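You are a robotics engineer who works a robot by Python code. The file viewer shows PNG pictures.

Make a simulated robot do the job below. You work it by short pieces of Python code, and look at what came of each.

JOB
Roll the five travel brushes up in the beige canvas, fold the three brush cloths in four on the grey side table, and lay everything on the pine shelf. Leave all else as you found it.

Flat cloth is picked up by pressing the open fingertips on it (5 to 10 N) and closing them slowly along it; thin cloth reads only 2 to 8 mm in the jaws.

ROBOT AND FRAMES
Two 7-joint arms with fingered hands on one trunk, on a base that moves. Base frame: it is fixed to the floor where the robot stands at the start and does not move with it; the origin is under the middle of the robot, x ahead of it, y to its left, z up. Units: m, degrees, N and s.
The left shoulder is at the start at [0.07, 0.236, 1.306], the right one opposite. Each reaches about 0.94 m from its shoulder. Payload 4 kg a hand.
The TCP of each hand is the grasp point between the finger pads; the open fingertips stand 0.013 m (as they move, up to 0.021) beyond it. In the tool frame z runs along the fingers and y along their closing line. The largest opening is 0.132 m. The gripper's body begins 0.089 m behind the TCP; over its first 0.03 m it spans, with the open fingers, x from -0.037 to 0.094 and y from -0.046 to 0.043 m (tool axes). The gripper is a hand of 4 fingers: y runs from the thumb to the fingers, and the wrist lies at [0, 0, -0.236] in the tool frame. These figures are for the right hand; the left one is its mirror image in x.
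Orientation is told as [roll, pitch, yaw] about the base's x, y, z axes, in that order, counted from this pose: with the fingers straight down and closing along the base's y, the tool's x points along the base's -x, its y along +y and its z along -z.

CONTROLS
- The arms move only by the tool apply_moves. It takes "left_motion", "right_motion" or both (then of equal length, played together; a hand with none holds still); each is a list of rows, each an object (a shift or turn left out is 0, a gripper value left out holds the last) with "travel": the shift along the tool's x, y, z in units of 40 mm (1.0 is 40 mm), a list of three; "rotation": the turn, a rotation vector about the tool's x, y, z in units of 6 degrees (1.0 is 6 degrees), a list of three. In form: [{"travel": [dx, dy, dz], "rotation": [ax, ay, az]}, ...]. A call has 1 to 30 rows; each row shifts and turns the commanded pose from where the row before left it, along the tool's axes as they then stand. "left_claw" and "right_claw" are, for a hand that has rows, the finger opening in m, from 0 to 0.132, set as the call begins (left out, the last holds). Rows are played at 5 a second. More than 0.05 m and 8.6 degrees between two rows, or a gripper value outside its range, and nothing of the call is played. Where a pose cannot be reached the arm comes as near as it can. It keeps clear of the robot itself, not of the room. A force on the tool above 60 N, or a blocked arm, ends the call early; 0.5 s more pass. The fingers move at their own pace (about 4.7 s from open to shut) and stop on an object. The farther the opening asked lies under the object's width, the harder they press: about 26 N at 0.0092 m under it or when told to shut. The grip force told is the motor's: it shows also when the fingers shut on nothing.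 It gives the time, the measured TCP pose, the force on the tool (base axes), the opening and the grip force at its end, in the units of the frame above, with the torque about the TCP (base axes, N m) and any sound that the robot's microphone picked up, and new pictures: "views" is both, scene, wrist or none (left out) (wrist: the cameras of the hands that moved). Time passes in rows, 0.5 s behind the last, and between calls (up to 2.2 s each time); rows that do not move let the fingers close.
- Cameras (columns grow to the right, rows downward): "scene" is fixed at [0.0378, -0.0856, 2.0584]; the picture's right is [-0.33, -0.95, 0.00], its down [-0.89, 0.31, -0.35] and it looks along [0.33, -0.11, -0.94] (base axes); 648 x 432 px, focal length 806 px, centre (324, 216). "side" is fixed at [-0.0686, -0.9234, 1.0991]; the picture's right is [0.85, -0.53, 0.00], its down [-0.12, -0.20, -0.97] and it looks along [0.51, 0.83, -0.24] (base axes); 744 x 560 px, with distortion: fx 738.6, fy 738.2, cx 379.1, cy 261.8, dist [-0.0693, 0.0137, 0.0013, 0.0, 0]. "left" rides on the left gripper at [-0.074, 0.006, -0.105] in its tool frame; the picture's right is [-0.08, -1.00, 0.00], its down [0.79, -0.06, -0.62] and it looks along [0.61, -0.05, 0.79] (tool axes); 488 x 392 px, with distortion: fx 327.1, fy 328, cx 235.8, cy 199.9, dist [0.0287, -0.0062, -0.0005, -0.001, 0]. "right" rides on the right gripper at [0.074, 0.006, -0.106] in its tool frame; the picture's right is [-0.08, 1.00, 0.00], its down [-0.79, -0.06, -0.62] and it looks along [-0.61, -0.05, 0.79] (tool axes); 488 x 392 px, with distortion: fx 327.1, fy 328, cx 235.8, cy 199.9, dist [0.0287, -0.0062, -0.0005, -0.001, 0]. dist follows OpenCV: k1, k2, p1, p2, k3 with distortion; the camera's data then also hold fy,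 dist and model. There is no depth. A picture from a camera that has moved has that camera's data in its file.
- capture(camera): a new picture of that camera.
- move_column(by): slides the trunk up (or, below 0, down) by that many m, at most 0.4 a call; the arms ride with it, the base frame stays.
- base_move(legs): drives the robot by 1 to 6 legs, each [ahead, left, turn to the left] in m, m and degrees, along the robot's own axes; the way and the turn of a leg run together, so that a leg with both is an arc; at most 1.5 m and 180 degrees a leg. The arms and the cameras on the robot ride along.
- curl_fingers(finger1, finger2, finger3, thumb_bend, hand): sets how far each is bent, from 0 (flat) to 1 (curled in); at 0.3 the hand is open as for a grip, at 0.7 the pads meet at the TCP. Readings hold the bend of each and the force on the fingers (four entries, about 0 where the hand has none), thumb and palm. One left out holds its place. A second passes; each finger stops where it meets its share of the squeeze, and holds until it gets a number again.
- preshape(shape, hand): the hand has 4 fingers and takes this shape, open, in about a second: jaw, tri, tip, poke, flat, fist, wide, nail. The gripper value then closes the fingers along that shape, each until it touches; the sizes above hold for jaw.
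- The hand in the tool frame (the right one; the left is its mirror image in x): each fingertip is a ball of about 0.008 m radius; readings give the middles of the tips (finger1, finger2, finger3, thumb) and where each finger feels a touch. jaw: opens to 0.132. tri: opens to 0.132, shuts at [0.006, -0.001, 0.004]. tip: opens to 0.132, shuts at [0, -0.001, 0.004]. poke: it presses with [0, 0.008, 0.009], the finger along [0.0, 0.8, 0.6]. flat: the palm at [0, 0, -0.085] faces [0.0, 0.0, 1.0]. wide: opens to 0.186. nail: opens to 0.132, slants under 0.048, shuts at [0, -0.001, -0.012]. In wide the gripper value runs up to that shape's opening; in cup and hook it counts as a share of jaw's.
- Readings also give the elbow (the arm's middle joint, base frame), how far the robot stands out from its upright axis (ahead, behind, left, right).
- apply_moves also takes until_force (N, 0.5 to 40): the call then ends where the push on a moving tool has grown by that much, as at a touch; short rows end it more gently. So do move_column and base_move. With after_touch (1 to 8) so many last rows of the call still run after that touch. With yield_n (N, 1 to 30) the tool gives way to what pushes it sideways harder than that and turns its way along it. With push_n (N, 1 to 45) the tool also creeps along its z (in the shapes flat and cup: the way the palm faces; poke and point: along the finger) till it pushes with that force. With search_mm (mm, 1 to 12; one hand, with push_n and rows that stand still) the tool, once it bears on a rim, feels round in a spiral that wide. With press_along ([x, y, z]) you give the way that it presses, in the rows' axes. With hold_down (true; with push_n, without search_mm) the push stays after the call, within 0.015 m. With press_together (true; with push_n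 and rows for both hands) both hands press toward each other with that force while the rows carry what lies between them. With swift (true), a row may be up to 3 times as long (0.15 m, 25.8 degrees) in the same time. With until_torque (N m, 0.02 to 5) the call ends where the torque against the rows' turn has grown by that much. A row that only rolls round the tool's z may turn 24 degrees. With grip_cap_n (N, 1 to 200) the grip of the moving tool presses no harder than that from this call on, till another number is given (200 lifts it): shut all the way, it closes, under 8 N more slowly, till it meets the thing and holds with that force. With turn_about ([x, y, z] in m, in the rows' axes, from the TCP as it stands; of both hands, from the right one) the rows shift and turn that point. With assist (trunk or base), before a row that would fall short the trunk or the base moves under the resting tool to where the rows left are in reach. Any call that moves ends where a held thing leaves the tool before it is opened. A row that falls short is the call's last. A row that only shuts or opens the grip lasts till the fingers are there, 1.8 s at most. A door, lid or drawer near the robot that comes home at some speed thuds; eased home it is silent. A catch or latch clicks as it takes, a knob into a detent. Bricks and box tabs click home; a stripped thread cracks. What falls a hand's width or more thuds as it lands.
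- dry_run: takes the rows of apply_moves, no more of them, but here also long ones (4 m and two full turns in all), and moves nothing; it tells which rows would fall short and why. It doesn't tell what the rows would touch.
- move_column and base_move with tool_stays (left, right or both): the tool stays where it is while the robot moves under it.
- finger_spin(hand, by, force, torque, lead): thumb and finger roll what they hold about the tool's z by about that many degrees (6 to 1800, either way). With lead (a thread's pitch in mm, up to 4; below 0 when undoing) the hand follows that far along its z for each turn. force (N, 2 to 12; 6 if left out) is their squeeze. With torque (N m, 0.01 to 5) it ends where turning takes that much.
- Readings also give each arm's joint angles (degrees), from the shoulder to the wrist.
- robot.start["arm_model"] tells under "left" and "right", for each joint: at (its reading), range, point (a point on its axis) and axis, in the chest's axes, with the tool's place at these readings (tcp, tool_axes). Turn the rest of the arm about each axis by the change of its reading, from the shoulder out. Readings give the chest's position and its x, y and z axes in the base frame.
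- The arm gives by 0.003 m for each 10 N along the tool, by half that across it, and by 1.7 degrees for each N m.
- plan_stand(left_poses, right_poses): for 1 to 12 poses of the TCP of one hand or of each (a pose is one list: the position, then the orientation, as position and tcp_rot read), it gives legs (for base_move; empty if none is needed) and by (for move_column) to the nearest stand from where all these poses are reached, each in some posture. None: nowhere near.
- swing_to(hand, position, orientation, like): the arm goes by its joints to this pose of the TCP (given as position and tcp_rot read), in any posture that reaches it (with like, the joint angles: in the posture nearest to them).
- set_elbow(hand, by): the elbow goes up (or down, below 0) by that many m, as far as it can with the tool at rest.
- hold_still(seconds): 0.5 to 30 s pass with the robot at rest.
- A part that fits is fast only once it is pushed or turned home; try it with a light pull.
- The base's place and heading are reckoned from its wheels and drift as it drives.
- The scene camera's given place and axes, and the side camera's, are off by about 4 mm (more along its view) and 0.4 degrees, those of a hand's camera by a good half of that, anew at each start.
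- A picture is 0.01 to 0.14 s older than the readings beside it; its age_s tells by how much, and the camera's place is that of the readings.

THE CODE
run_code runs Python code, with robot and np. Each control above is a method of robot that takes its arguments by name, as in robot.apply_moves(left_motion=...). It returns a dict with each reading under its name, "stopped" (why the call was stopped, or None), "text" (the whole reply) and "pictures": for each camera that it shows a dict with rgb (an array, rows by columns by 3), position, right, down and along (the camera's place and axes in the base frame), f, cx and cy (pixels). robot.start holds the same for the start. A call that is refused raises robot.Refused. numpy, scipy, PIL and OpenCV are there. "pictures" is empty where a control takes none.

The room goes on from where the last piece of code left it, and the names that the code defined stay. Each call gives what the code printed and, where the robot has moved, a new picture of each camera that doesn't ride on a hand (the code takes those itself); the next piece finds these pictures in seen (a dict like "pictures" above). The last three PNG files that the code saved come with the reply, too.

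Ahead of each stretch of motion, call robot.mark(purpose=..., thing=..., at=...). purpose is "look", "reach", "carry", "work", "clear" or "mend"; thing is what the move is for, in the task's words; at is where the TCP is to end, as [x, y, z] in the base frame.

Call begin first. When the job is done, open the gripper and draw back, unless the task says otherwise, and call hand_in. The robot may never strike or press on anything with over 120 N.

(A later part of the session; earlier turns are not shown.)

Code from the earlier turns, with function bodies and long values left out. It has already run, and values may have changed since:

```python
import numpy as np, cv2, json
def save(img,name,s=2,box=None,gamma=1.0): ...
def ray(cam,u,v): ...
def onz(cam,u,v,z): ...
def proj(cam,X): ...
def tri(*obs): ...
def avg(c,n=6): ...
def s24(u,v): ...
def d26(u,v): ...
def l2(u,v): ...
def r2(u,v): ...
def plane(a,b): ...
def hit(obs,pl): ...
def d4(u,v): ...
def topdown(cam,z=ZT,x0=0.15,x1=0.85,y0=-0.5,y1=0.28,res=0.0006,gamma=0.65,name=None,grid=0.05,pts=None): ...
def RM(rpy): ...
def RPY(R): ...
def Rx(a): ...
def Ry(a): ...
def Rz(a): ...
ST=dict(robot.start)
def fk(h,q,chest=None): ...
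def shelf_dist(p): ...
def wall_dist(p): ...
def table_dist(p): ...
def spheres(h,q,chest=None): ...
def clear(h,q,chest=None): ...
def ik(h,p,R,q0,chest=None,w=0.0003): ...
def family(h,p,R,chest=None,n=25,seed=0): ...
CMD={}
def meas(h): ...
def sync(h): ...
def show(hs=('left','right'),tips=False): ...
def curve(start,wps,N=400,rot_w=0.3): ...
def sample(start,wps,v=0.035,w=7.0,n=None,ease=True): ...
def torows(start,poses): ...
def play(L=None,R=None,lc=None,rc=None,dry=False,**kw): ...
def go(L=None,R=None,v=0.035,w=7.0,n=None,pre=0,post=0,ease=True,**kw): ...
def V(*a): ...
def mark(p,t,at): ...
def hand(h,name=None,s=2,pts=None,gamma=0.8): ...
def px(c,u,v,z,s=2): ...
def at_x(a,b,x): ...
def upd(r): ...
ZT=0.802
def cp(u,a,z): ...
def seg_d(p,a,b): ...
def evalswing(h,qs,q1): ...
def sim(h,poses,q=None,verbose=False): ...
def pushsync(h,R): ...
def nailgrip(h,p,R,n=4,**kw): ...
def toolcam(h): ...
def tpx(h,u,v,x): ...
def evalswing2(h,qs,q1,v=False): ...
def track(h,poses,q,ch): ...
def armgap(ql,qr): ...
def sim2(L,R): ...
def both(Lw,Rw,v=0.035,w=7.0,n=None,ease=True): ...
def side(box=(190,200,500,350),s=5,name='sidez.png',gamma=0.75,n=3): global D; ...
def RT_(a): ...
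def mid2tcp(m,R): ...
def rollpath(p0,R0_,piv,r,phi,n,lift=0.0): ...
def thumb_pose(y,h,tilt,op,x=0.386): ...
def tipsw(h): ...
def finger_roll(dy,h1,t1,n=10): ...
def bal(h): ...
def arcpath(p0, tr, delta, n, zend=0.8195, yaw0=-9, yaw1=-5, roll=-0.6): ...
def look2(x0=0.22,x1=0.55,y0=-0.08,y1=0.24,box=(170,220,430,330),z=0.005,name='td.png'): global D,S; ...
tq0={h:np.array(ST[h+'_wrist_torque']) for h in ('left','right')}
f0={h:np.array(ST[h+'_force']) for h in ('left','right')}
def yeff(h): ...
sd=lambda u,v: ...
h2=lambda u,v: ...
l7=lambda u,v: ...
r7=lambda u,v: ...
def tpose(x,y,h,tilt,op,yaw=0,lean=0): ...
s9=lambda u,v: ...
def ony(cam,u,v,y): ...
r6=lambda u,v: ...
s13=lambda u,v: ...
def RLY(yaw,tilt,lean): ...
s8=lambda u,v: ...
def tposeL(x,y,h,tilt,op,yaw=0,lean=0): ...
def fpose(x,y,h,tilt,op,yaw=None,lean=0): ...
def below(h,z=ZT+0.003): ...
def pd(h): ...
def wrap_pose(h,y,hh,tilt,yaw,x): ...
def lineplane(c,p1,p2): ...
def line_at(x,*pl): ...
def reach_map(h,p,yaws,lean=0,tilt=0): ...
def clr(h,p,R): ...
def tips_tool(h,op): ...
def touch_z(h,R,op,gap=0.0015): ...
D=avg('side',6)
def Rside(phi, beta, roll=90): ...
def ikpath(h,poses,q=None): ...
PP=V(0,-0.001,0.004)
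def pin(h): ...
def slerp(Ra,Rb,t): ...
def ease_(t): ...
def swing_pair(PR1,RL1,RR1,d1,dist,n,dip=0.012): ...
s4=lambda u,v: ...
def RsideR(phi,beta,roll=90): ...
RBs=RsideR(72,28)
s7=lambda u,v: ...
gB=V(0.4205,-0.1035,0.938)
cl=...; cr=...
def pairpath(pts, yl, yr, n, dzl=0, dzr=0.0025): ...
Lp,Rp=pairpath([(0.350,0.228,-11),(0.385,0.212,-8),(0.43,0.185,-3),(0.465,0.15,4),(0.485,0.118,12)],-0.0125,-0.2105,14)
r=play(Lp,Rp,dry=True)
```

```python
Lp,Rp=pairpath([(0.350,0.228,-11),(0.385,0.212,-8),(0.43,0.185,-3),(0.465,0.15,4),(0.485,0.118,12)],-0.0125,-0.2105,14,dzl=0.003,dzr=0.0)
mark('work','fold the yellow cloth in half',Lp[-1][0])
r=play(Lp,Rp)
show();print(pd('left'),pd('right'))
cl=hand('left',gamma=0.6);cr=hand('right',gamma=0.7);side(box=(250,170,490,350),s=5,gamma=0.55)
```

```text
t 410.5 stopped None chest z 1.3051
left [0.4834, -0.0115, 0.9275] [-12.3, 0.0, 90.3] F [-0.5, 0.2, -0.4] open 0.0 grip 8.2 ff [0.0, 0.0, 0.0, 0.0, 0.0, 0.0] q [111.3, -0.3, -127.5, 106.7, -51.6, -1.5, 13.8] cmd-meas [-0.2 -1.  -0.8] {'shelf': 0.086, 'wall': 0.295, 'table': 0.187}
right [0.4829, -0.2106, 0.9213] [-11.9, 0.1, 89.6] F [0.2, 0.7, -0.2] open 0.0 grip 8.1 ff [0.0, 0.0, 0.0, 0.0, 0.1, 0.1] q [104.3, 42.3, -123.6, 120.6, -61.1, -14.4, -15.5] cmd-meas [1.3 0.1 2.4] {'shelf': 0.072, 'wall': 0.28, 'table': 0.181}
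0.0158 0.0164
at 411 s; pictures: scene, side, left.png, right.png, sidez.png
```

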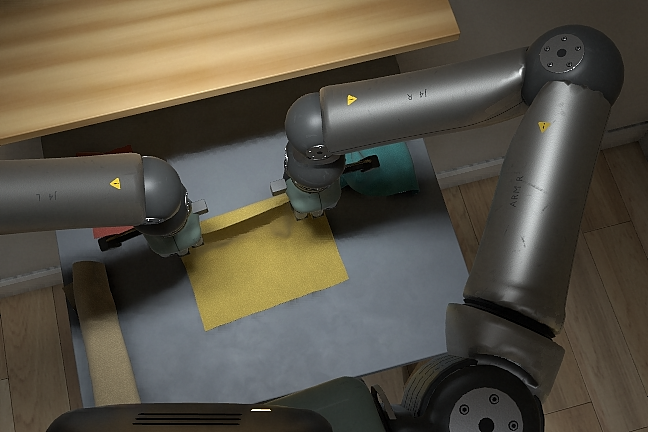

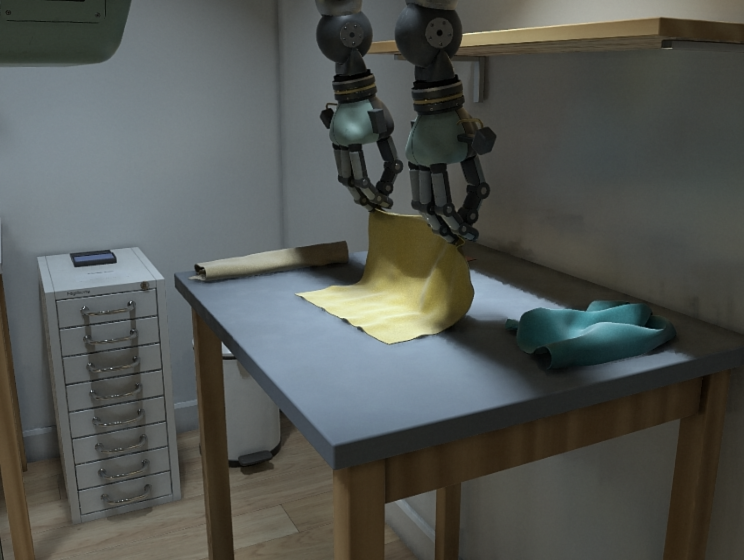

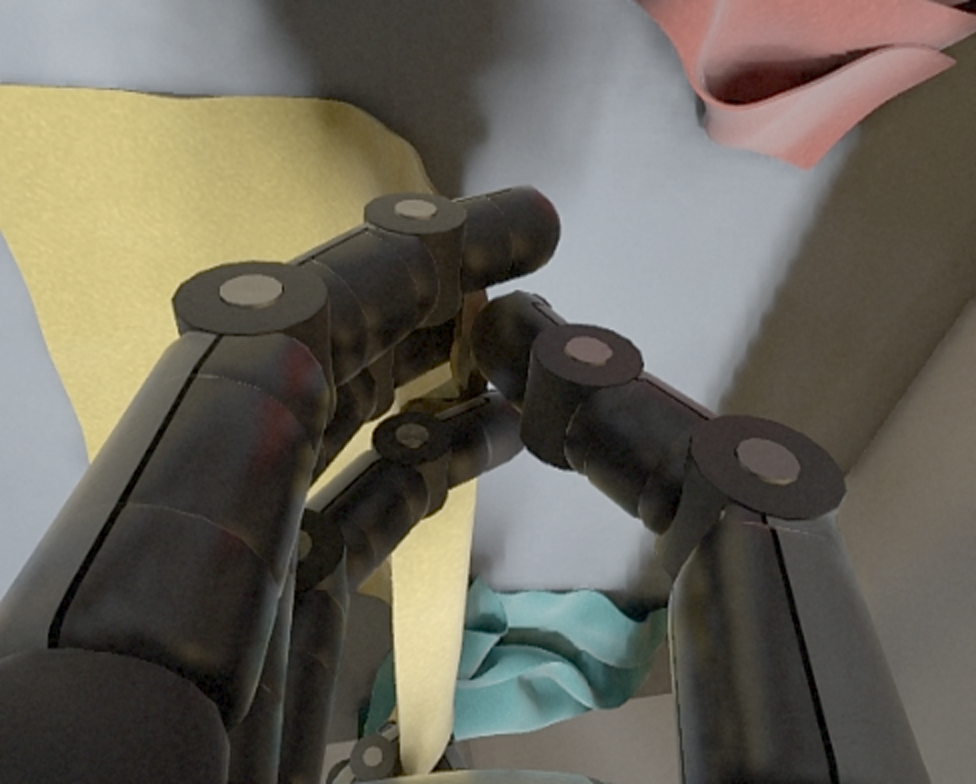

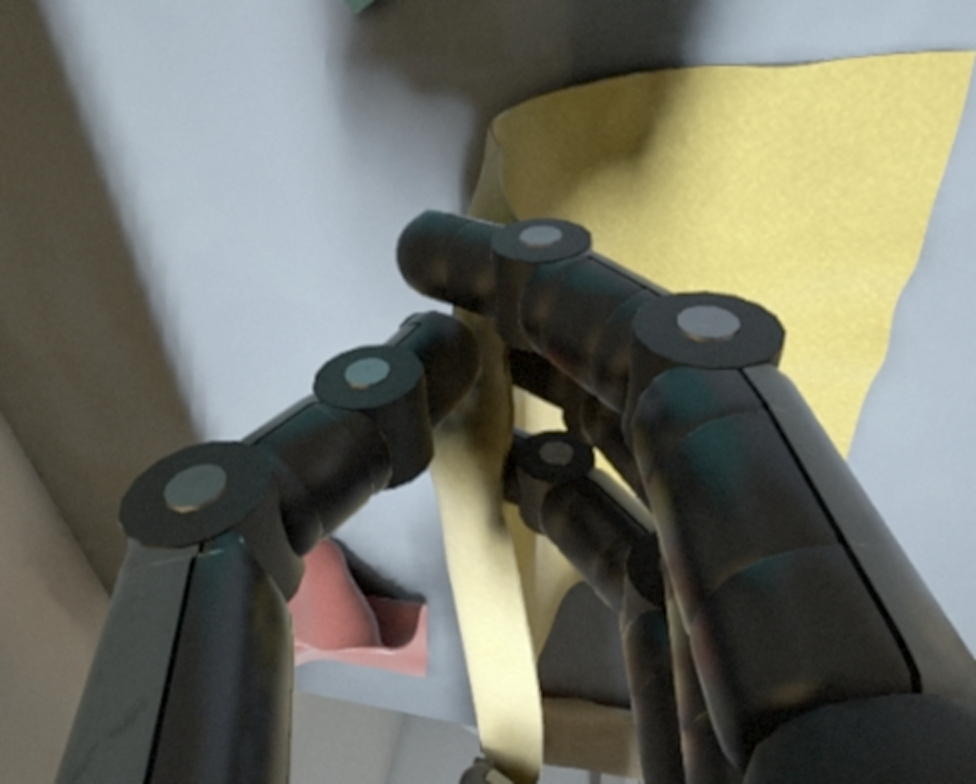

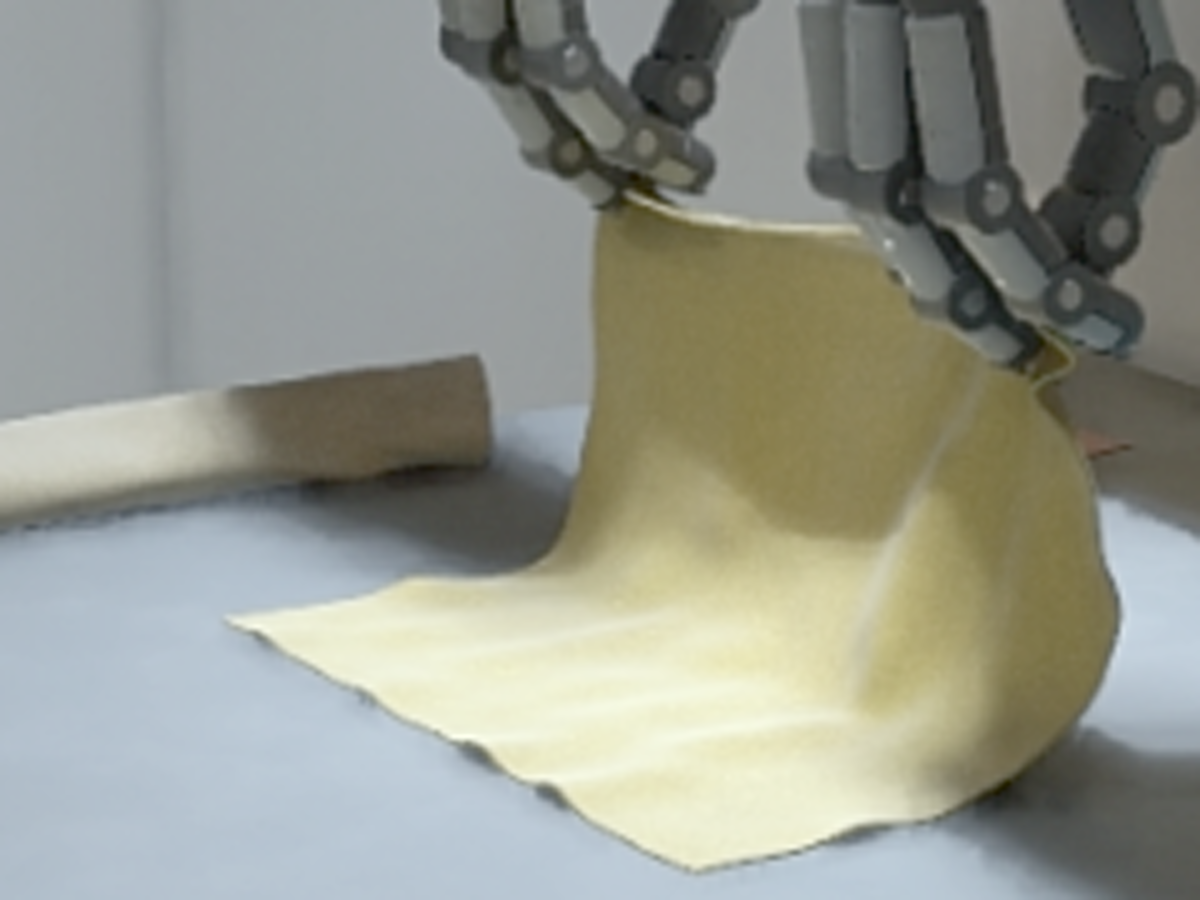

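```python
S=avg('scene',5)
topdown(S,ZT+0.002,0.3,0.54,-0.27,0.05,0.0003,name='top.png',grid=0.02,pts=[(0.484,-0.0115),(0.484,-0.2106)])
print(onz(S,205,331,ZT+0.002),onz(S,348,279.5,ZT+0.002))
print('R corner',px(cr,975,52,ZT+0.002),'R side',px(cr,680,68,ZT+0.002),'R edge',px(cr,850,455,ZT+0.002))
print('L side',px(cl,2,84,ZT+0.002),px(cl,330,97,ZT+0.002),'L edge',px(cl,2,235,ZT+0.002),px(cl,88,460,ZT+0.002))
```

```text
[0.35810408 0.00262346 0.804     ] [ 0.3640033  -0.23882585  0.804     ]
R corner [ 0.3665 -0.2371  0.804 ] R side [ 0.4416 -0.237   0.804 ] R edge [ 0.3604 -0.0918  0.804 ]
L side [0.3727 0.0057 0.804 ] [0.4627 0.006  0.804 ] L edge [ 0.3583 -0.0391  0.804 ] [ 0.3581 -0.1374  0.804 ]
at 411 s; pictures: top.png
```

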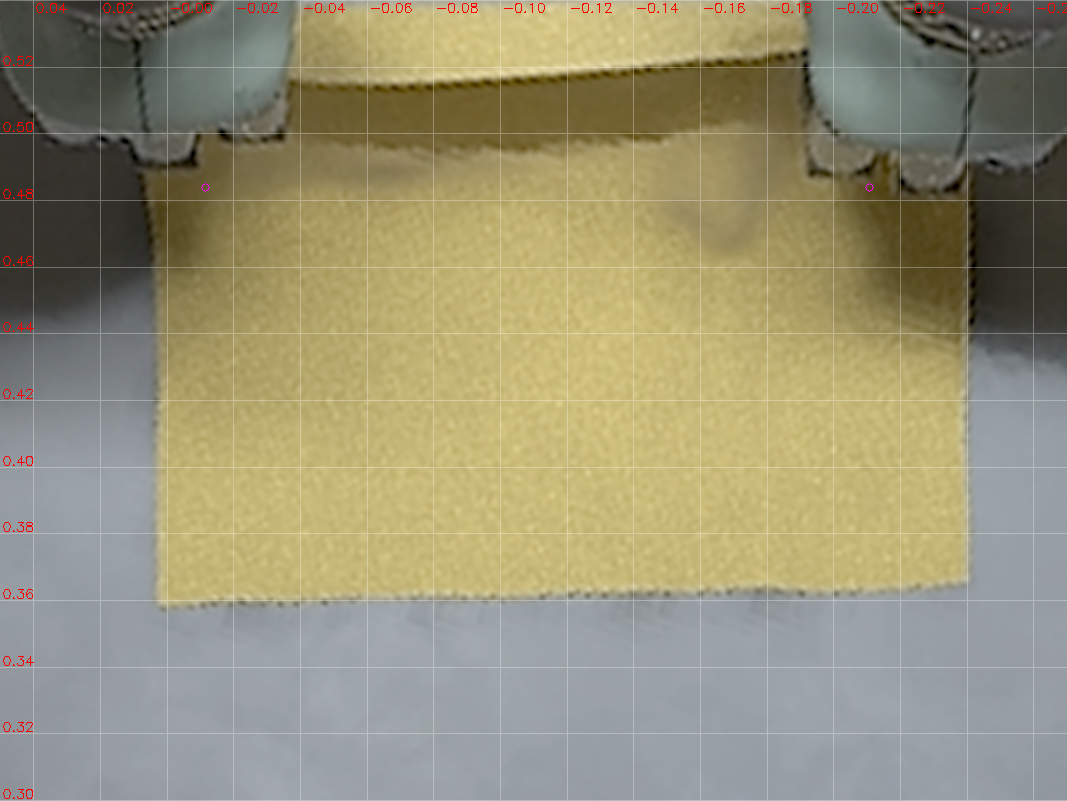

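```python
def arcpair(pts,yl,yr,dxr,n):
    Lw=[];Rw=[]
    for k,(x,hh,lean) in enumerate(pts):
        t=(k+1)/len(pts);R=RLY(90,0,lean)
        a,b=pin('left'),pin('right')
        Lw.append((V(x,a[1]+(yl-a[1])*t,ZT+hh)-R@PP,R));Rw.append((V(x+0.001+dxr*t,b[1]+(yr-b[1])*t,ZT+hh+0.0025*t)-R@PP,R))
    return both(Lw,Rw,n=n)
Lp,Rp=arcpair([(0.468,0.114,17),(0.44,0.10,23),(0.41,0.075,29),(0.387,0.046,33),(0.374,0.023,35)],-0.013,-0.2155,0.008,12)
sim2(Lp,Rp);r=play(Lp,Rp,dry=True)
if 'every row' in r['text']:
    mark('work','fold the yellow cloth in half',Lp[-1][0])
    r=play(Lp,Rp)
    show();print(pd('left'),pd('right'),tipsw('left'),tipsw('right'))
    cl=hand('left',gamma=0.6);cr=hand('right',gamma=0.7);side(box=(250,200,490,360),s=5,gamma=0.55)
```

```text
gap 0.079 shelf 0.075 table 0.068 err 0.0 [  87.  -21. -135.  114.  -80.  -43.   55.] [  79.   53. -145.  134.   12.  -70.  -71.]
every row is in reach
left fingertips at the last pose, as now bent (base frame): [[0.377, 0.01, 0.827], [0.368, -0.013, 0.816], [0.377, -0.036, 0.828], [0.379, -0.013, 0.829]]
right fingertips at the last pose, as now bent (base frame): [[0.383, -0.239, 0.828], [0.376, -0.216, 0.816], [0.382, -0.193, 0.826], [0.387, -0.216, 0.829]]
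t 415.6 stopped None chest z 1.3055
left [0.3715, -0.0123, 0.8283] [-35.1, 0.1, 90.0] F [-1.0, -0.3, -1.6] open 0.0 grip 8.1 ff [0.0, 0.0, 0.0, 0.0, 0.0, 0.1] q [87.3, -21.4, -135.1, 114.7, -79.9, -43.5, 56.5] cmd-meas [-0.6 -0.7 -0.6] {'shelf': 0.157, 'wall': 0.363, 'table': 0.069}
right [0.3785, -0.216, 0.8282] [-35.0, 0.1, 89.6] F [0.3, 0.9, -0.2] open 0.0 grip 7.9 ff [0.0, 0.1, 0.0, 0.0, 0.2, 0.0] q [79.0, 51.4, -146.3, 134.5, 14.4, -71.1, -72.1] cmd-meas [1.4 0.5 2. ] {'shelf': 0.201, 'wall': 0.412, 'table': 0.07}
0.0158 0.0164 [[ 0.377   0.0112  0.0251]
 [ 0.3689 -0.012   0.0147]
 [ 0.3775 -0.0349  0.0272]
 [ 0.3796 -0.0116  0.027 ]] [[ 0.3843 -0.2394  0.027 ]
 [ 0.376  -0.2156  0.015 ]
 [ 0.3812 -0.1937  0.0245]
 [ 0.387  -0.2161  0.0279]]
at 416 s; pictures: scene, side, left.png, right.png, sidez.png
```

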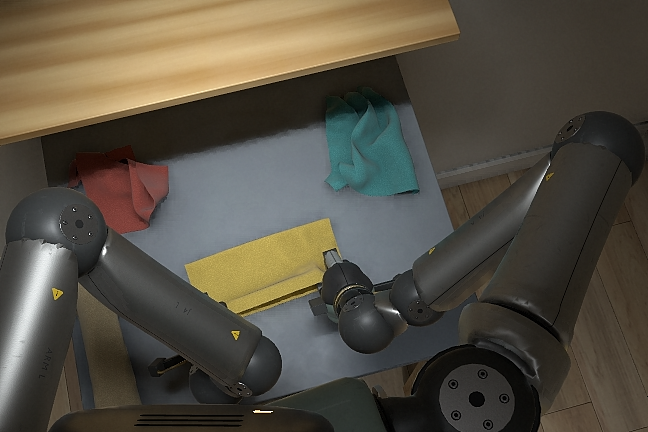

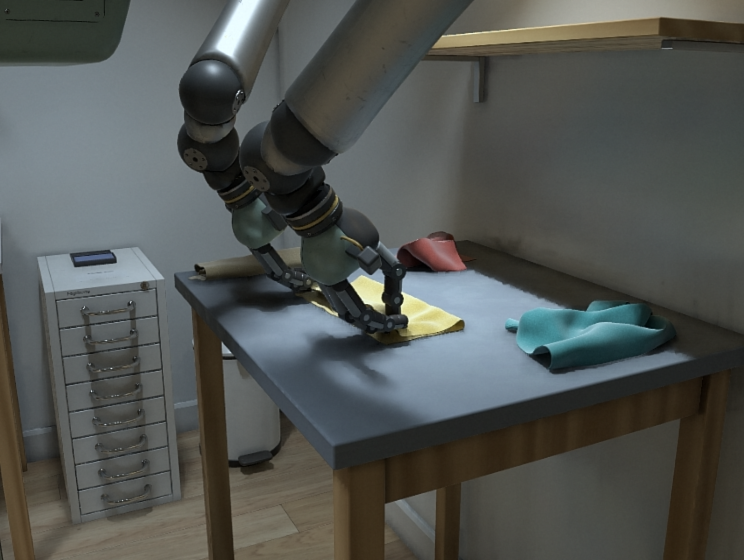

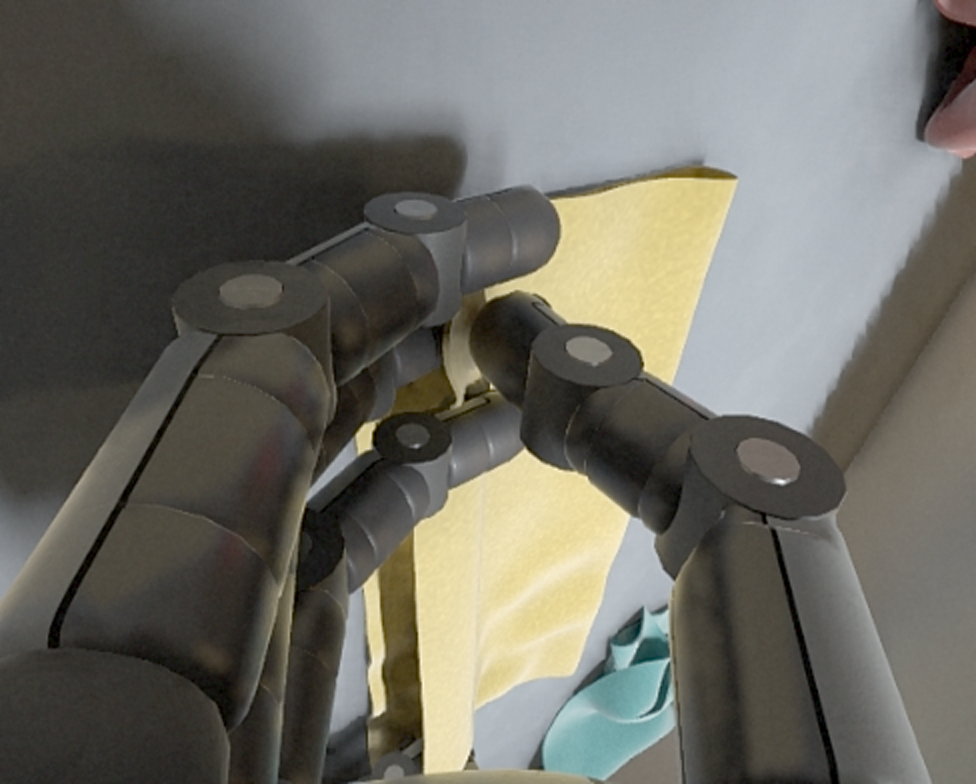

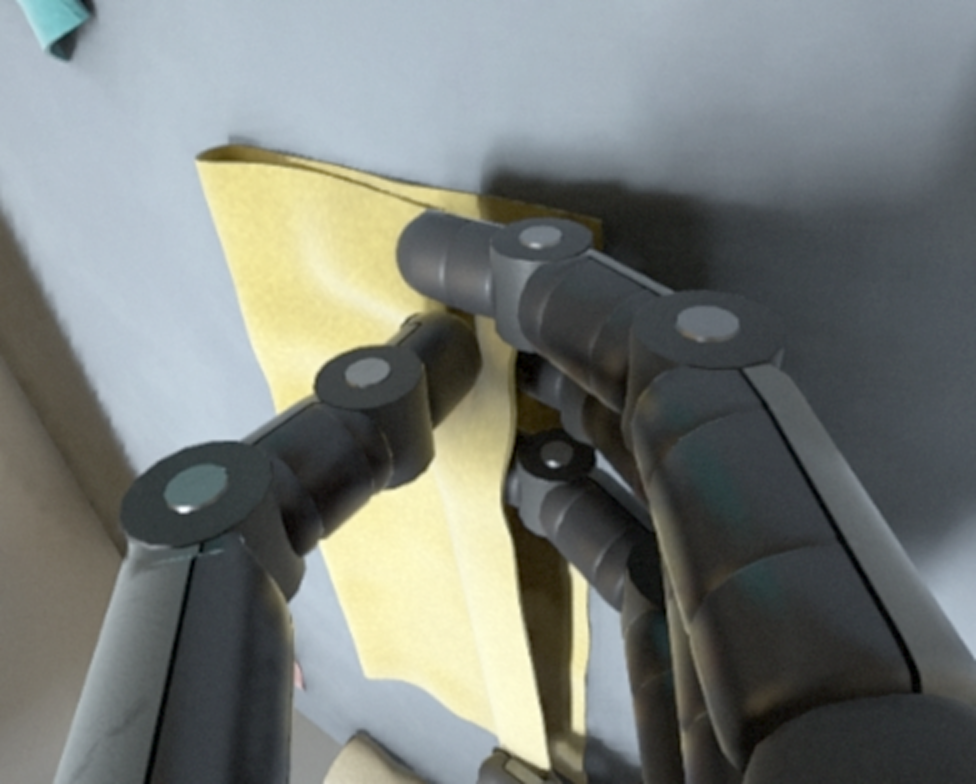

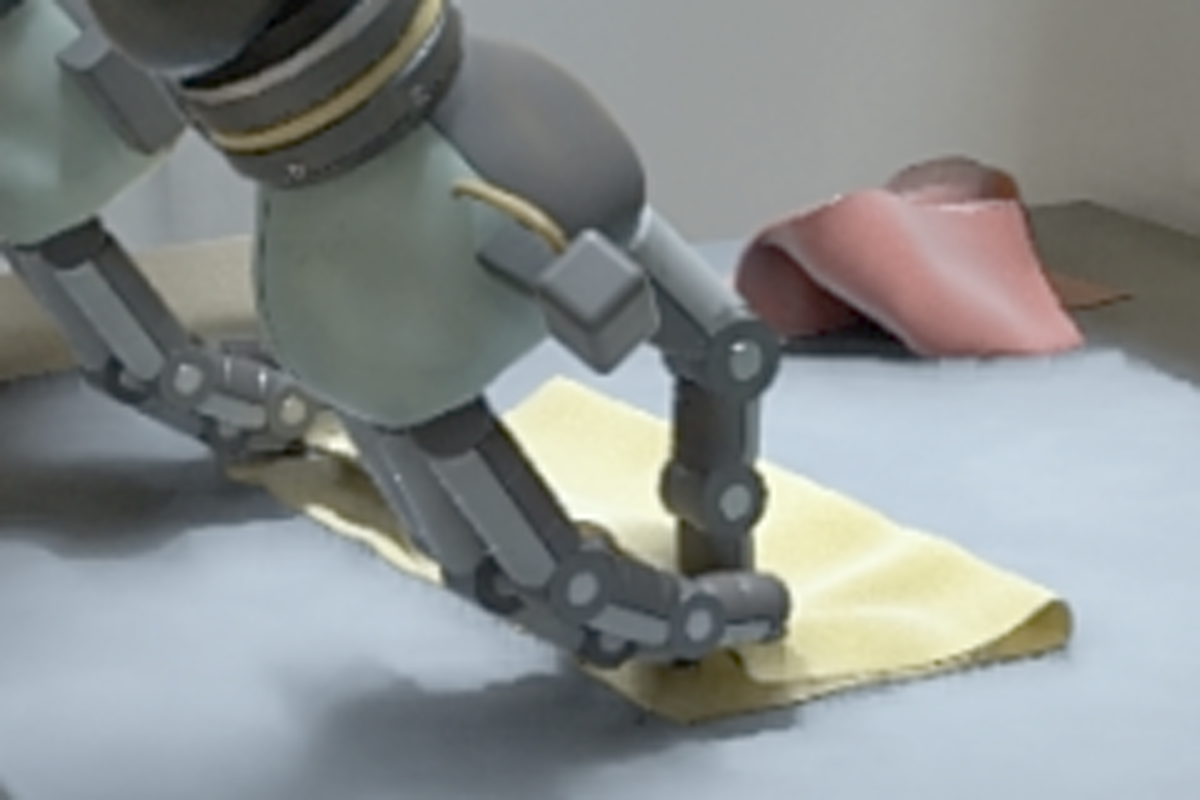

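```python
def release_pair(nlift=7):
    out={}
    for h in ('left','right'):
        p,R=CMD[h]
        a=[(p+V(-dx,0,dz),R) for dx,dz in ((0.0,0.001),(0.001,0.003),(0.004,0.005),(0.010,0.007),(0.018,0.010))]
        out[h]=a
    return out
o=release_pair()
Lp=o['left']+sample(o['left'][-1],[(o['left'][-1][0]+V(-0.008,0.004,0.03),RLY(88,0,27)),(V(0.36,0.06,0.92),RLY(70,0,8))],n=8)
Rp=o['right']+sample(o['right'][-1],[(o['right'][-1][0]+V(-0.008,0,0.03),RLY(88,0,27)),(V(0.38,-0.23,0.92),RLY(65,0,8))],n=8)
sim2(Lp,Rp);r=play(Lp,Rp,dry=True)
if 'every row' in r['text']:
    mark('clear','yellow cloth',Lp[-1][0])
    r=play(Lp,Rp,lc=0.028,rc=0.028)
    show();cl=hand('left',gamma=0.6);cr=hand('right',gamma=0.7);side(box=(250,200,490,360),s=5,gamma=0.55)
```

```text
gap 0.078 shelf 0.15 table 0.069 err 0.051 [ 102.   13. -119.  130.  -65.  -14.    2.] [ 83.  56. -99. 135. -81. -21.  14.]
right hand would fall short: row 12, 13 (row 12: joint 6 at its end (1 is at the shoulder); short by 0.005 m and 2.0 degrees; another posture of the arm reaches the last pose; with assist the robot looks for a place from which the rows are in reach)
left fingertips at the last pose, as now bent (base frame): [[0.372, 0.081, 0.917], [0.352, 0.064, 0.911], [0.357, 0.037, 0.916], [0.367, 0.058, 0.917]]
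right fingertips at the last pose, as now bent (base frame): [[0.374, -0.253, 0.914], [0.371, -0.227, 0.908], [0.39, -0.211, 0.916], [0.386, -0.234, 0.915]]
at 416 s; pictures: scene, side
```

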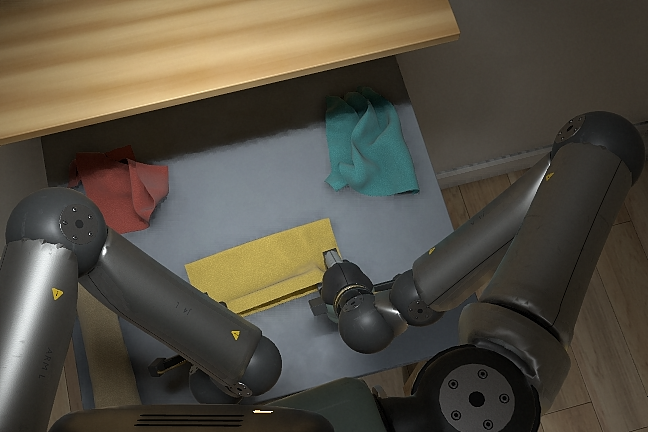

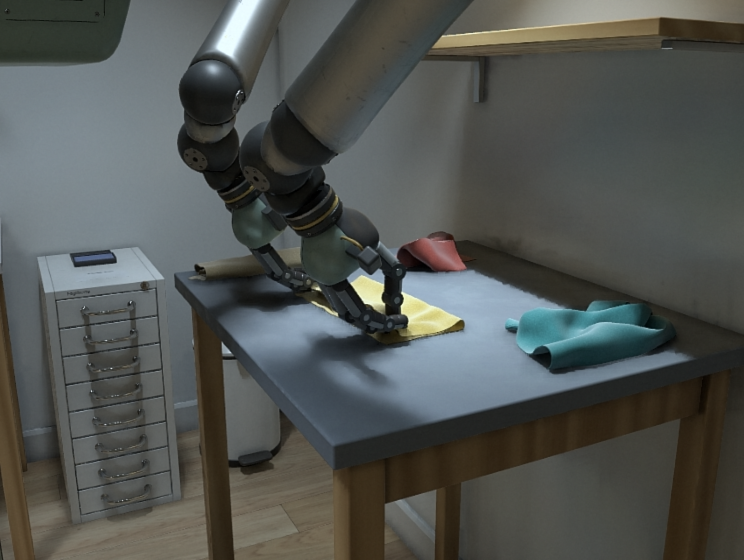

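```python
for W in ([(o['right'][-1][0]+V(-0.002,0,0.03),RLY(90,0,28)),(V(0.40,-0.22,0.905),RLY(90,0,16)),(V(0.43,-0.22,0.92),RLY(80,0,4))],
          [(o['right'][-1][0]+V(-0.002,0,0.03),RLY(90,0,24)),(V(0.40,-0.22,0.89),RLY(90,0,8)),(V(0.42,-0.22,0.905),RLY(70,0,0))]):
    Rp=o['right']+sample(o['right'][-1],W,n=9);Lp2=Lp+[Lp[-1]]
    sim2(Lp2,Rp);r=play(Lp2,Rp,dry=True)
```

```text
gap 0.078 shelf 0.09 table 0.069 err 0.051 [ 102.   13. -119.  130.  -65.  -14.    2.] [  89.   50. -103.  123.  -77.  -12.   -8.]
right hand would fall short: row 12, 13 (row 12: joint 6, 7 at its end (1 is at the shoulder); short by 0.007 m and 3.0 degrees; another posture of the arm reaches the last pose; with assist the robot looks for a place from which the rows are in reach)
left fingertips at the last pose, as now bent (base frame): [[0.372, 0.081, 0.917], [0.352, 0.064, 0.911], [0.357, 0.037, 0.916], [0.367, 0.058, 0.917]]
right fingertips at the last pose, as now bent (base frame): [[0.429, -0.244, 0.915], [0.42, -0.219, 0.909], [0.435, -0.198, 0.915], [0.436, -0.222, 0.914]]
gap 0.078 shelf 0.08 table 0.069 err 0.051 [ 102.   13. -119.  130.  -65.  -14.    2.] [  84.   49. -100.  120.  -80.  -10.    0.]
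right hand would fall short: row 11, 12, 13 (row 11: joint 6, 7 at its end (1 is at the shoulder); short by 0.007 m and 4.0 degrees; another posture of the arm reaches the last pose; with assist the robot looks for a place from which the rows are in reach)
left fingertips at the last pose, as now bent (base frame): [[0.372, 0.081, 0.917], [0.352, 0.064, 0.911], [0.357, 0.037, 0.916], [0.367, 0.058, 0.917]]
right fingertips at the last pose, as now bent (base frame): [[0.415, -0.244, 0.9], [0.41, -0.218, 0.895], [0.428, -0.2, 0.9], [0.426, -0.224, 0.899]]
at 416 s; pictures: scene, side
```

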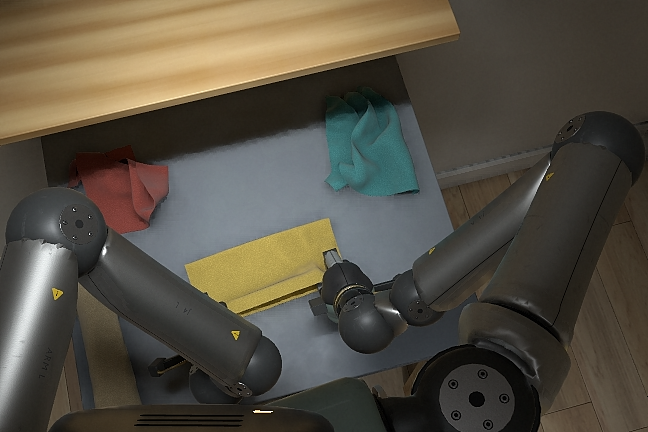

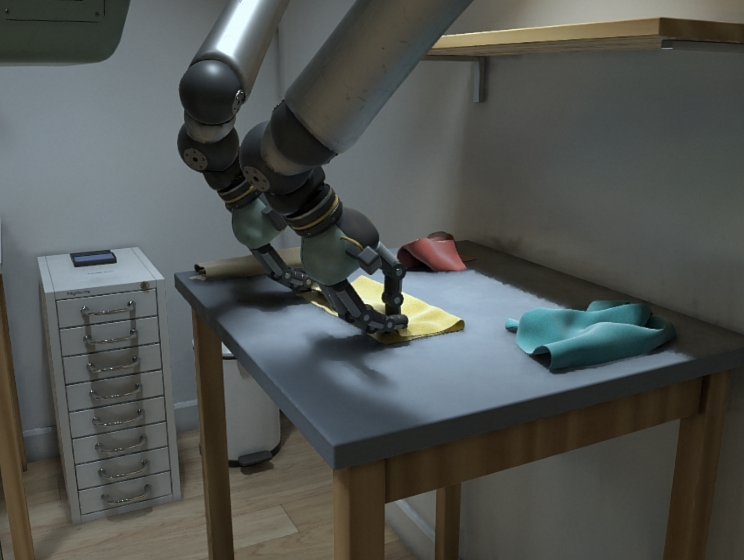

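```python
p0=CMD['right'][0]
cands={
'a':[(p0+V(-0.001,0,0.004),RLY(90,0,33)),(p0+V(-0.008,0,0.009),RLY(90,0,26)),(p0+V(-0.016,0,0.016),RLY(90,0,18)),(p0+V(-0.015,0,0.04),RLY(90,0,10)),(V(0.39,-0.22,0.9),RLY(80,0,0))],
'b':[(p0+V(-0.001,0,0.004),RLY(90,0,34)),(p0+V(-0.012,0,0.009),Rx(6)@RLY(90,0,32)),(p0+V(-0.018,0,0.025),Rx(16)@RLY(90,0,26)),(p0+V(-0.01,-0.01,0.05),Rx(22)@RLY(85,0,12)),(V(0.40,-0.22,0.9),Rx(12)@RLY(70,0,0))],
'c':[(p0+V(-0.001,0,0.004),RLY(90,0,35)),(p0+V(-0.014,0,0.009),RLY(90,0,35)),(p0+V(-0.014,0,0.03),RLY(90,0,35)),(p0+V(0.03,0,0.06),RLY(90,0,31)),(p0+V(0.07,0,0.085),RLY(90,0,20)),(V(0.44,-0.22,0.92),RLY(80,0,5))],
}
for k,W in cands.items():
    Rp=sample(CMD['right'],W,v=0.012,w=4.5);print(k,len(Rp));q=sim('right',Rp);r=play(R=Rp,dry=True)
```

```text
a 11
sim right end q [  92.   49. -112.  126.  -72.  -11.   -5.] err 0.0 {'shelf': 0.107, 'wall': 0.332, 'table': 0.076}
right hand would fall short: row 9, 10, 11 (row 9: joint 6, 7 at its end (1 is at the shoulder); short by 0.009 m and 3.0 degrees; another posture of the arm reaches the last pose; with assist the robot looks for a place from which the rows are in reach)
right fingertips at the last pose, as now bent (base frame): [[0.389, -0.244, 0.895], [0.38, -0.219, 0.889], [0.394, -0.198, 0.894], [0.396, -0.222, 0.893]]
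b 15
sim right end q [ 105.   55. -130.  125.  -51.   -3.   -6.] err 0.0 {'shelf': 0.1, 'wall': 0.328, 'table': 0.076}
every row is in reach
right fingertips at the last pose, as now bent (base frame): [[0.395, -0.243, 0.89], [0.39, -0.216, 0.89], [0.408, -0.2, 0.899], [0.406, -0.223, 0.893]]
c 18
sim right end q [ 82.  50. -94. 121. -82. -15. -10.] err 0.001 {'shelf': 0.084, 'wall': 0.305, 'table': 0.075}
right hand would fall short: row 17 (row 17: joint 6 at its end (1 is at the shoulder); short by 0.004 m and 4.0 degrees; another posture of the arm reaches the last pose; with assist the robot looks for a place from which the rows are in reach)
right fingertips at the last pose, as now bent (base frame): [[0.439, -0.244, 0.915], [0.43, -0.219, 0.909], [0.445, -0.199, 0.915], [0.447, -0.222, 0.914]]
at 416 s; pictures: scene, side
```

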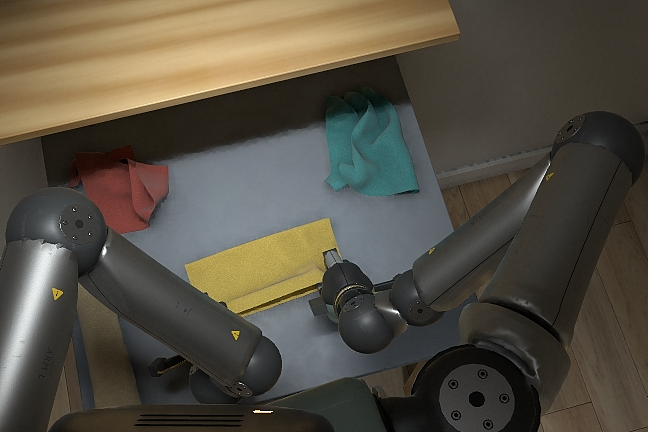

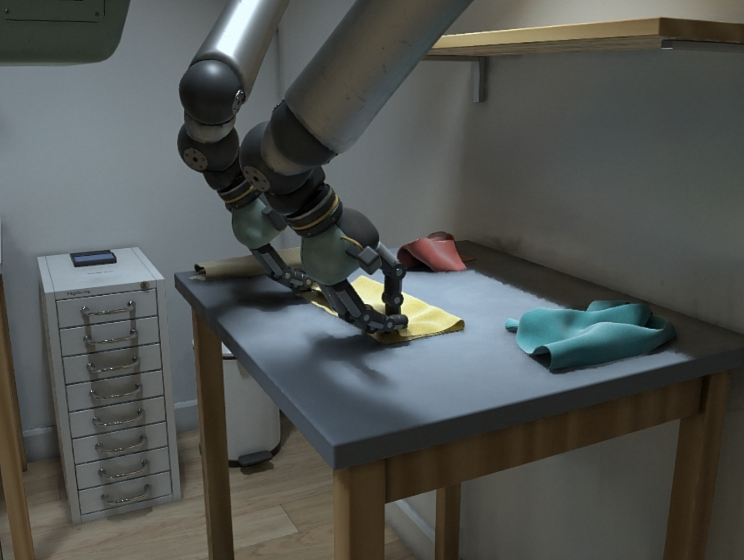

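```python
Rp=[(p0+V(0,0,0.001),RLY(90,0,35)),(p0+V(-0.001,0,0.003),RLY(90,0,35)),(p0+V(-0.004,0,0.005),Rx(1)@RLY(90,0,34)),(p0+V(-0.009,0,0.008),Rx(4)@RLY(90,0,33)),(p0+V(-0.015,0,0.012),Rx(8)@RLY(90,0,32))]
Rp+=sample(Rp[-1],[(p0+V(-0.019,0,0.027),Rx(16)@RLY(90,0,26)),(p0+V(-0.01,-0.01,0.052),Rx(22)@RLY(85,0,12)),(V(0.40,-0.22,0.9),Rx(12)@RLY(70,0,0))],n=9)
Lp2=Lp+[Lp[-1]]
r=play(Lp2,Rp,dry=True)
if 'every row' in r['text']:
    mark('clear','yellow cloth',Lp[-1][0])
    r=play(Lp2,Rp,lc=0.028,rc=0.028)
    show();cl=hand('left',gamma=0.6);cr=hand('right',gamma=0.7);side(box=(250,200,490,360),s=5,gamma=0.55)
```

```text
every row is in reach
left fingertips at the last pose, as now bent (base frame): [[0.372, 0.081, 0.917], [0.352, 0.064, 0.911], [0.357, 0.037, 0.916], [0.367, 0.058, 0.917]]
right fingertips at the last pose, as now bent (base frame): [[0.395, -0.243, 0.89], [0.39, -0.216, 0.89], [0.408, -0.2, 0.899], [0.406, -0.223, 0.893]]
t 419.5 stopped None chest z 1.305
left [0.3603, 0.0614, 0.9202] [-7.8, -2.6, 70.3] F [-0.4, 0.8, -0.4] open 0.0279 grip 0.0 ff [0.0, 0.1, 0.0, 0.0, 0.1, 0.0] q [104.5, 12.8, -120.7, 131.1, -63.1, -14.1, 3.4] cmd-meas [-0.3 -1.4 -0.2] {'shelf': 0.2, 'wall': 0.353, 'table': 0.18}
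right [0.3981, -0.2209, 0.8981] [3.8, -11.0, 69.1] F [0.2, 0.1, -0.2] open 0.0276 grip 0.1 ff [0.1, 0.0, 0.1, 0.1, 0.1, 0.0] q [90.3, 59.9, -111.1, 125.4, -61.9, -6.9, -7.6] cmd-meas [1.9 0.9 1.9] {'shelf': 0.104, 'wall': 0.331, 'table': 0.158}
at 420 s; pictures: scene, side, left.png, right.png, sidez.png
```

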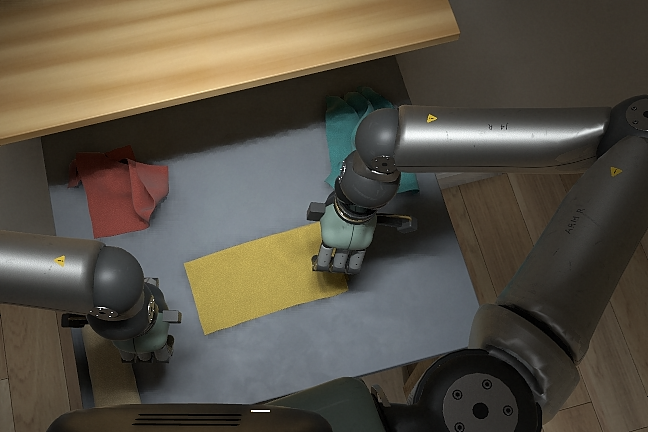

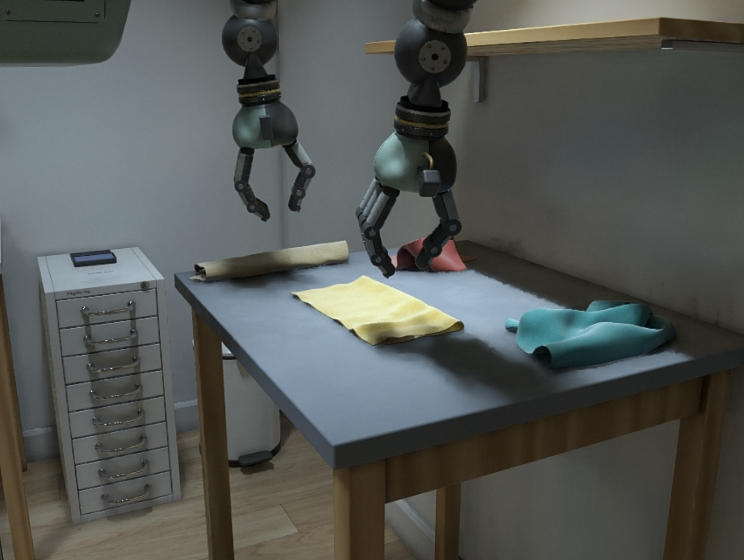

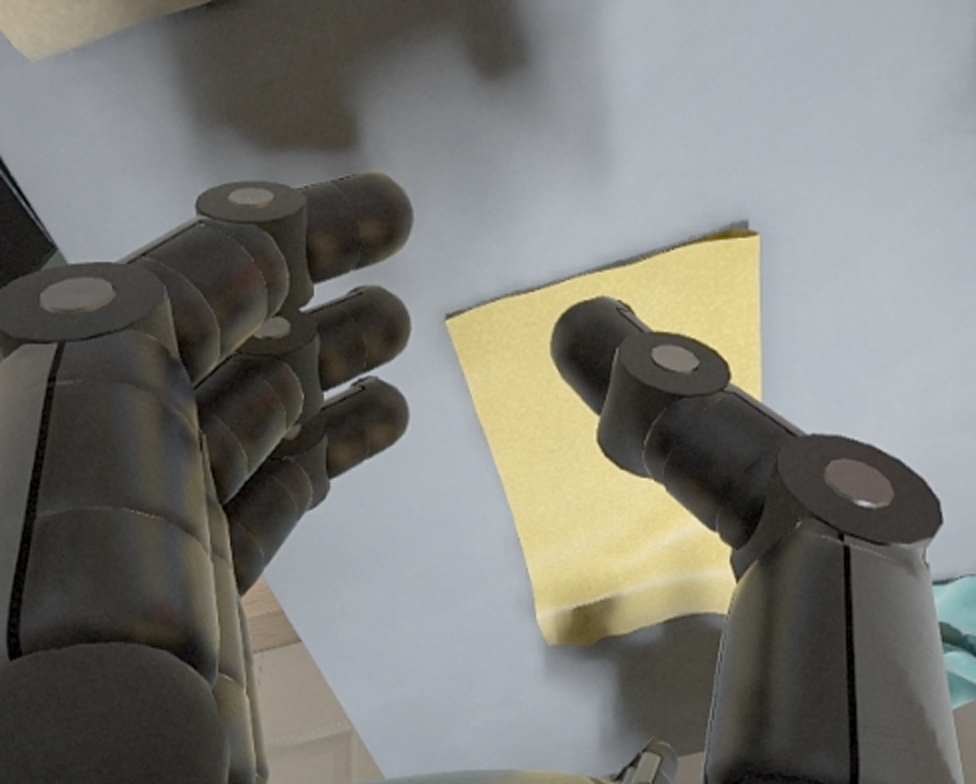

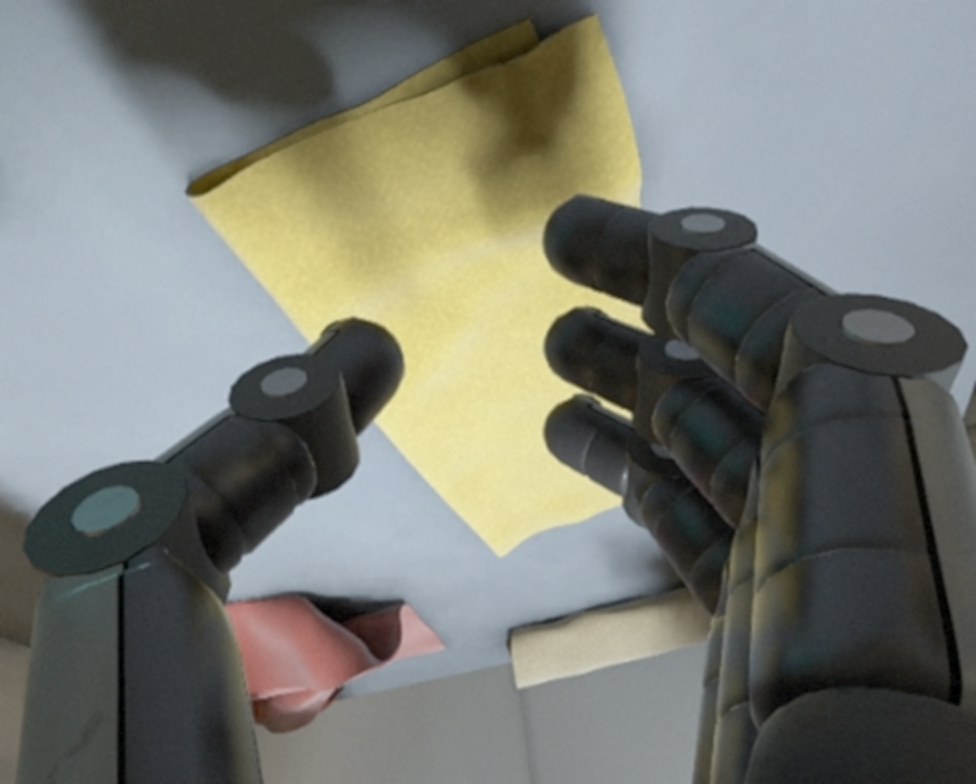

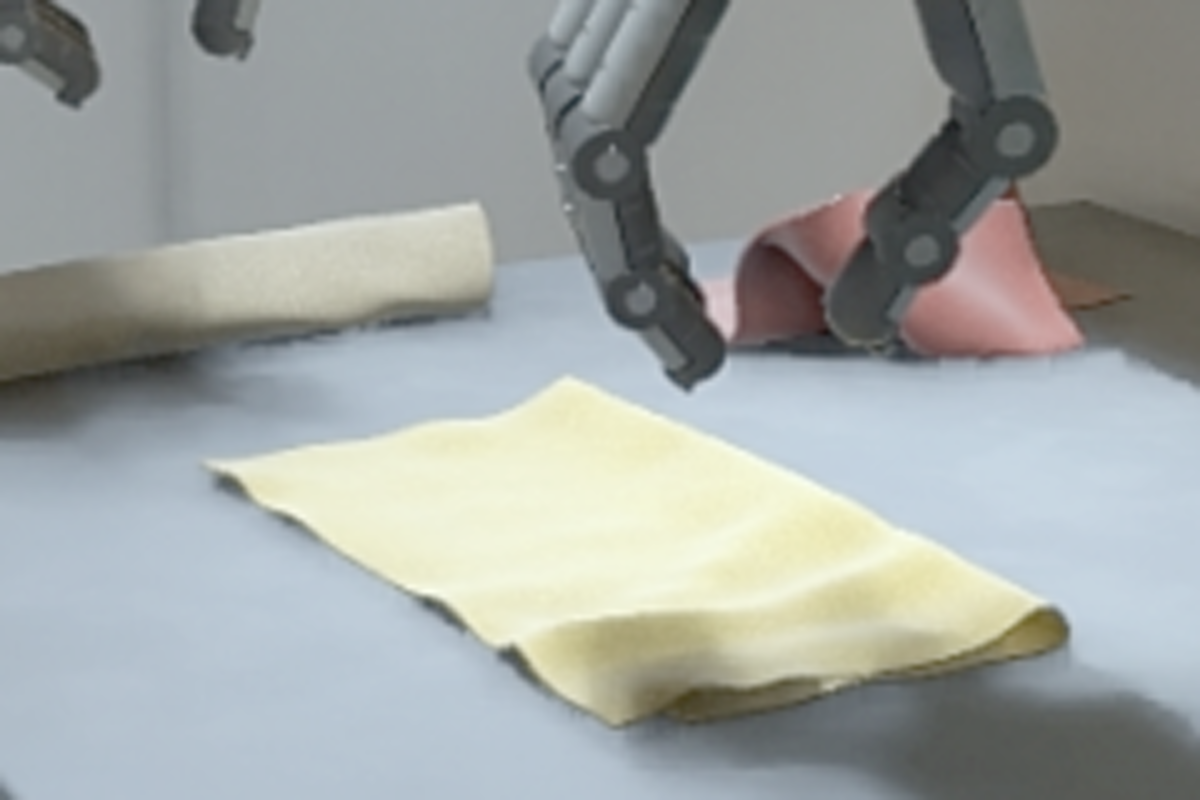

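```python
for n_,uv in dict(nr=(597,15),nr2=(530,20),fr=(190,190),fl=(500,556)).items(): print(n_,px(cr,*uv,ZT+0.005))
for n_,uv in dict(nl=(446,320),fl=(759,233),nr=(550,645)).items(): print('L',n_,px(cl,*uv,ZT+0.005))
RY=RLY(0.5,0.6,0)
pM=V(0.416,-0.115,0.836)
Rp=sample(CMD['right'],[(V(0.41,-0.16,0.885),RLY(25,3,0)),(pM,RY)],w=7.5)
sim2([CMD['left']]*len(Rp),Rp)
mark('reach','middle of the yellow cloth',(0.416,-0.115,0.819))
r=play(R=Rp+[Rp[-1]]*2,rc=0.036)
show(['right']);print(tipsw('right'))
f0['right']=np.array(ST['right_force']);tq0['right']=np.array(ST['right_wrist_torque'])
cr=hand('right',gamma=0.8,pts=below('right'))
```

```text
nr [ 0.3487 -0.2321  0.807 ]
nr2 [ 0.3646 -0.2386  0.807 ]
fr [ 0.4721 -0.2401  0.807 ]
fl [0.4808 0.0202 0.807 ]
L nl [0.3515 0.0092 0.807 ]
L fl [0.4739 0.0038 0.807 ]
L nr [ 0.3464 -0.2201  0.807 ]
gap 0.097 shelf 0.075 table 0.096 err 0.0 [ 104.   12. -121.  130.  -63.  -13.    3.] [  80.   30. -108.  110.  -71.  -15.   78.]
t 422.9 stopped None chest z 1.305
right [0.4151, -0.116, 0.8335] [0.4, -0.1, 0.4] F [0.1, 0.0, -0.2] open 0.0351 grip 0.0 ff [0.0, 0.0, 0.1, 0.0, 0.0, 0.1] q [80.8, 29.6, -108.8, 111.1, -70.3, -16.0, 79.6] cmd-meas [0.9 1.  2.5] {'shelf': 0.08, 'wall': 0.312, 'table': 0.096}
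[[ 0.3914 -0.0898  0.0266]
 [ 0.4152 -0.0905  0.0271]
 [ 0.4377 -0.0892  0.0266]
 [ 0.4147 -0.144   0.0271]]
at 423 s; pictures: scene, side, right.png
```

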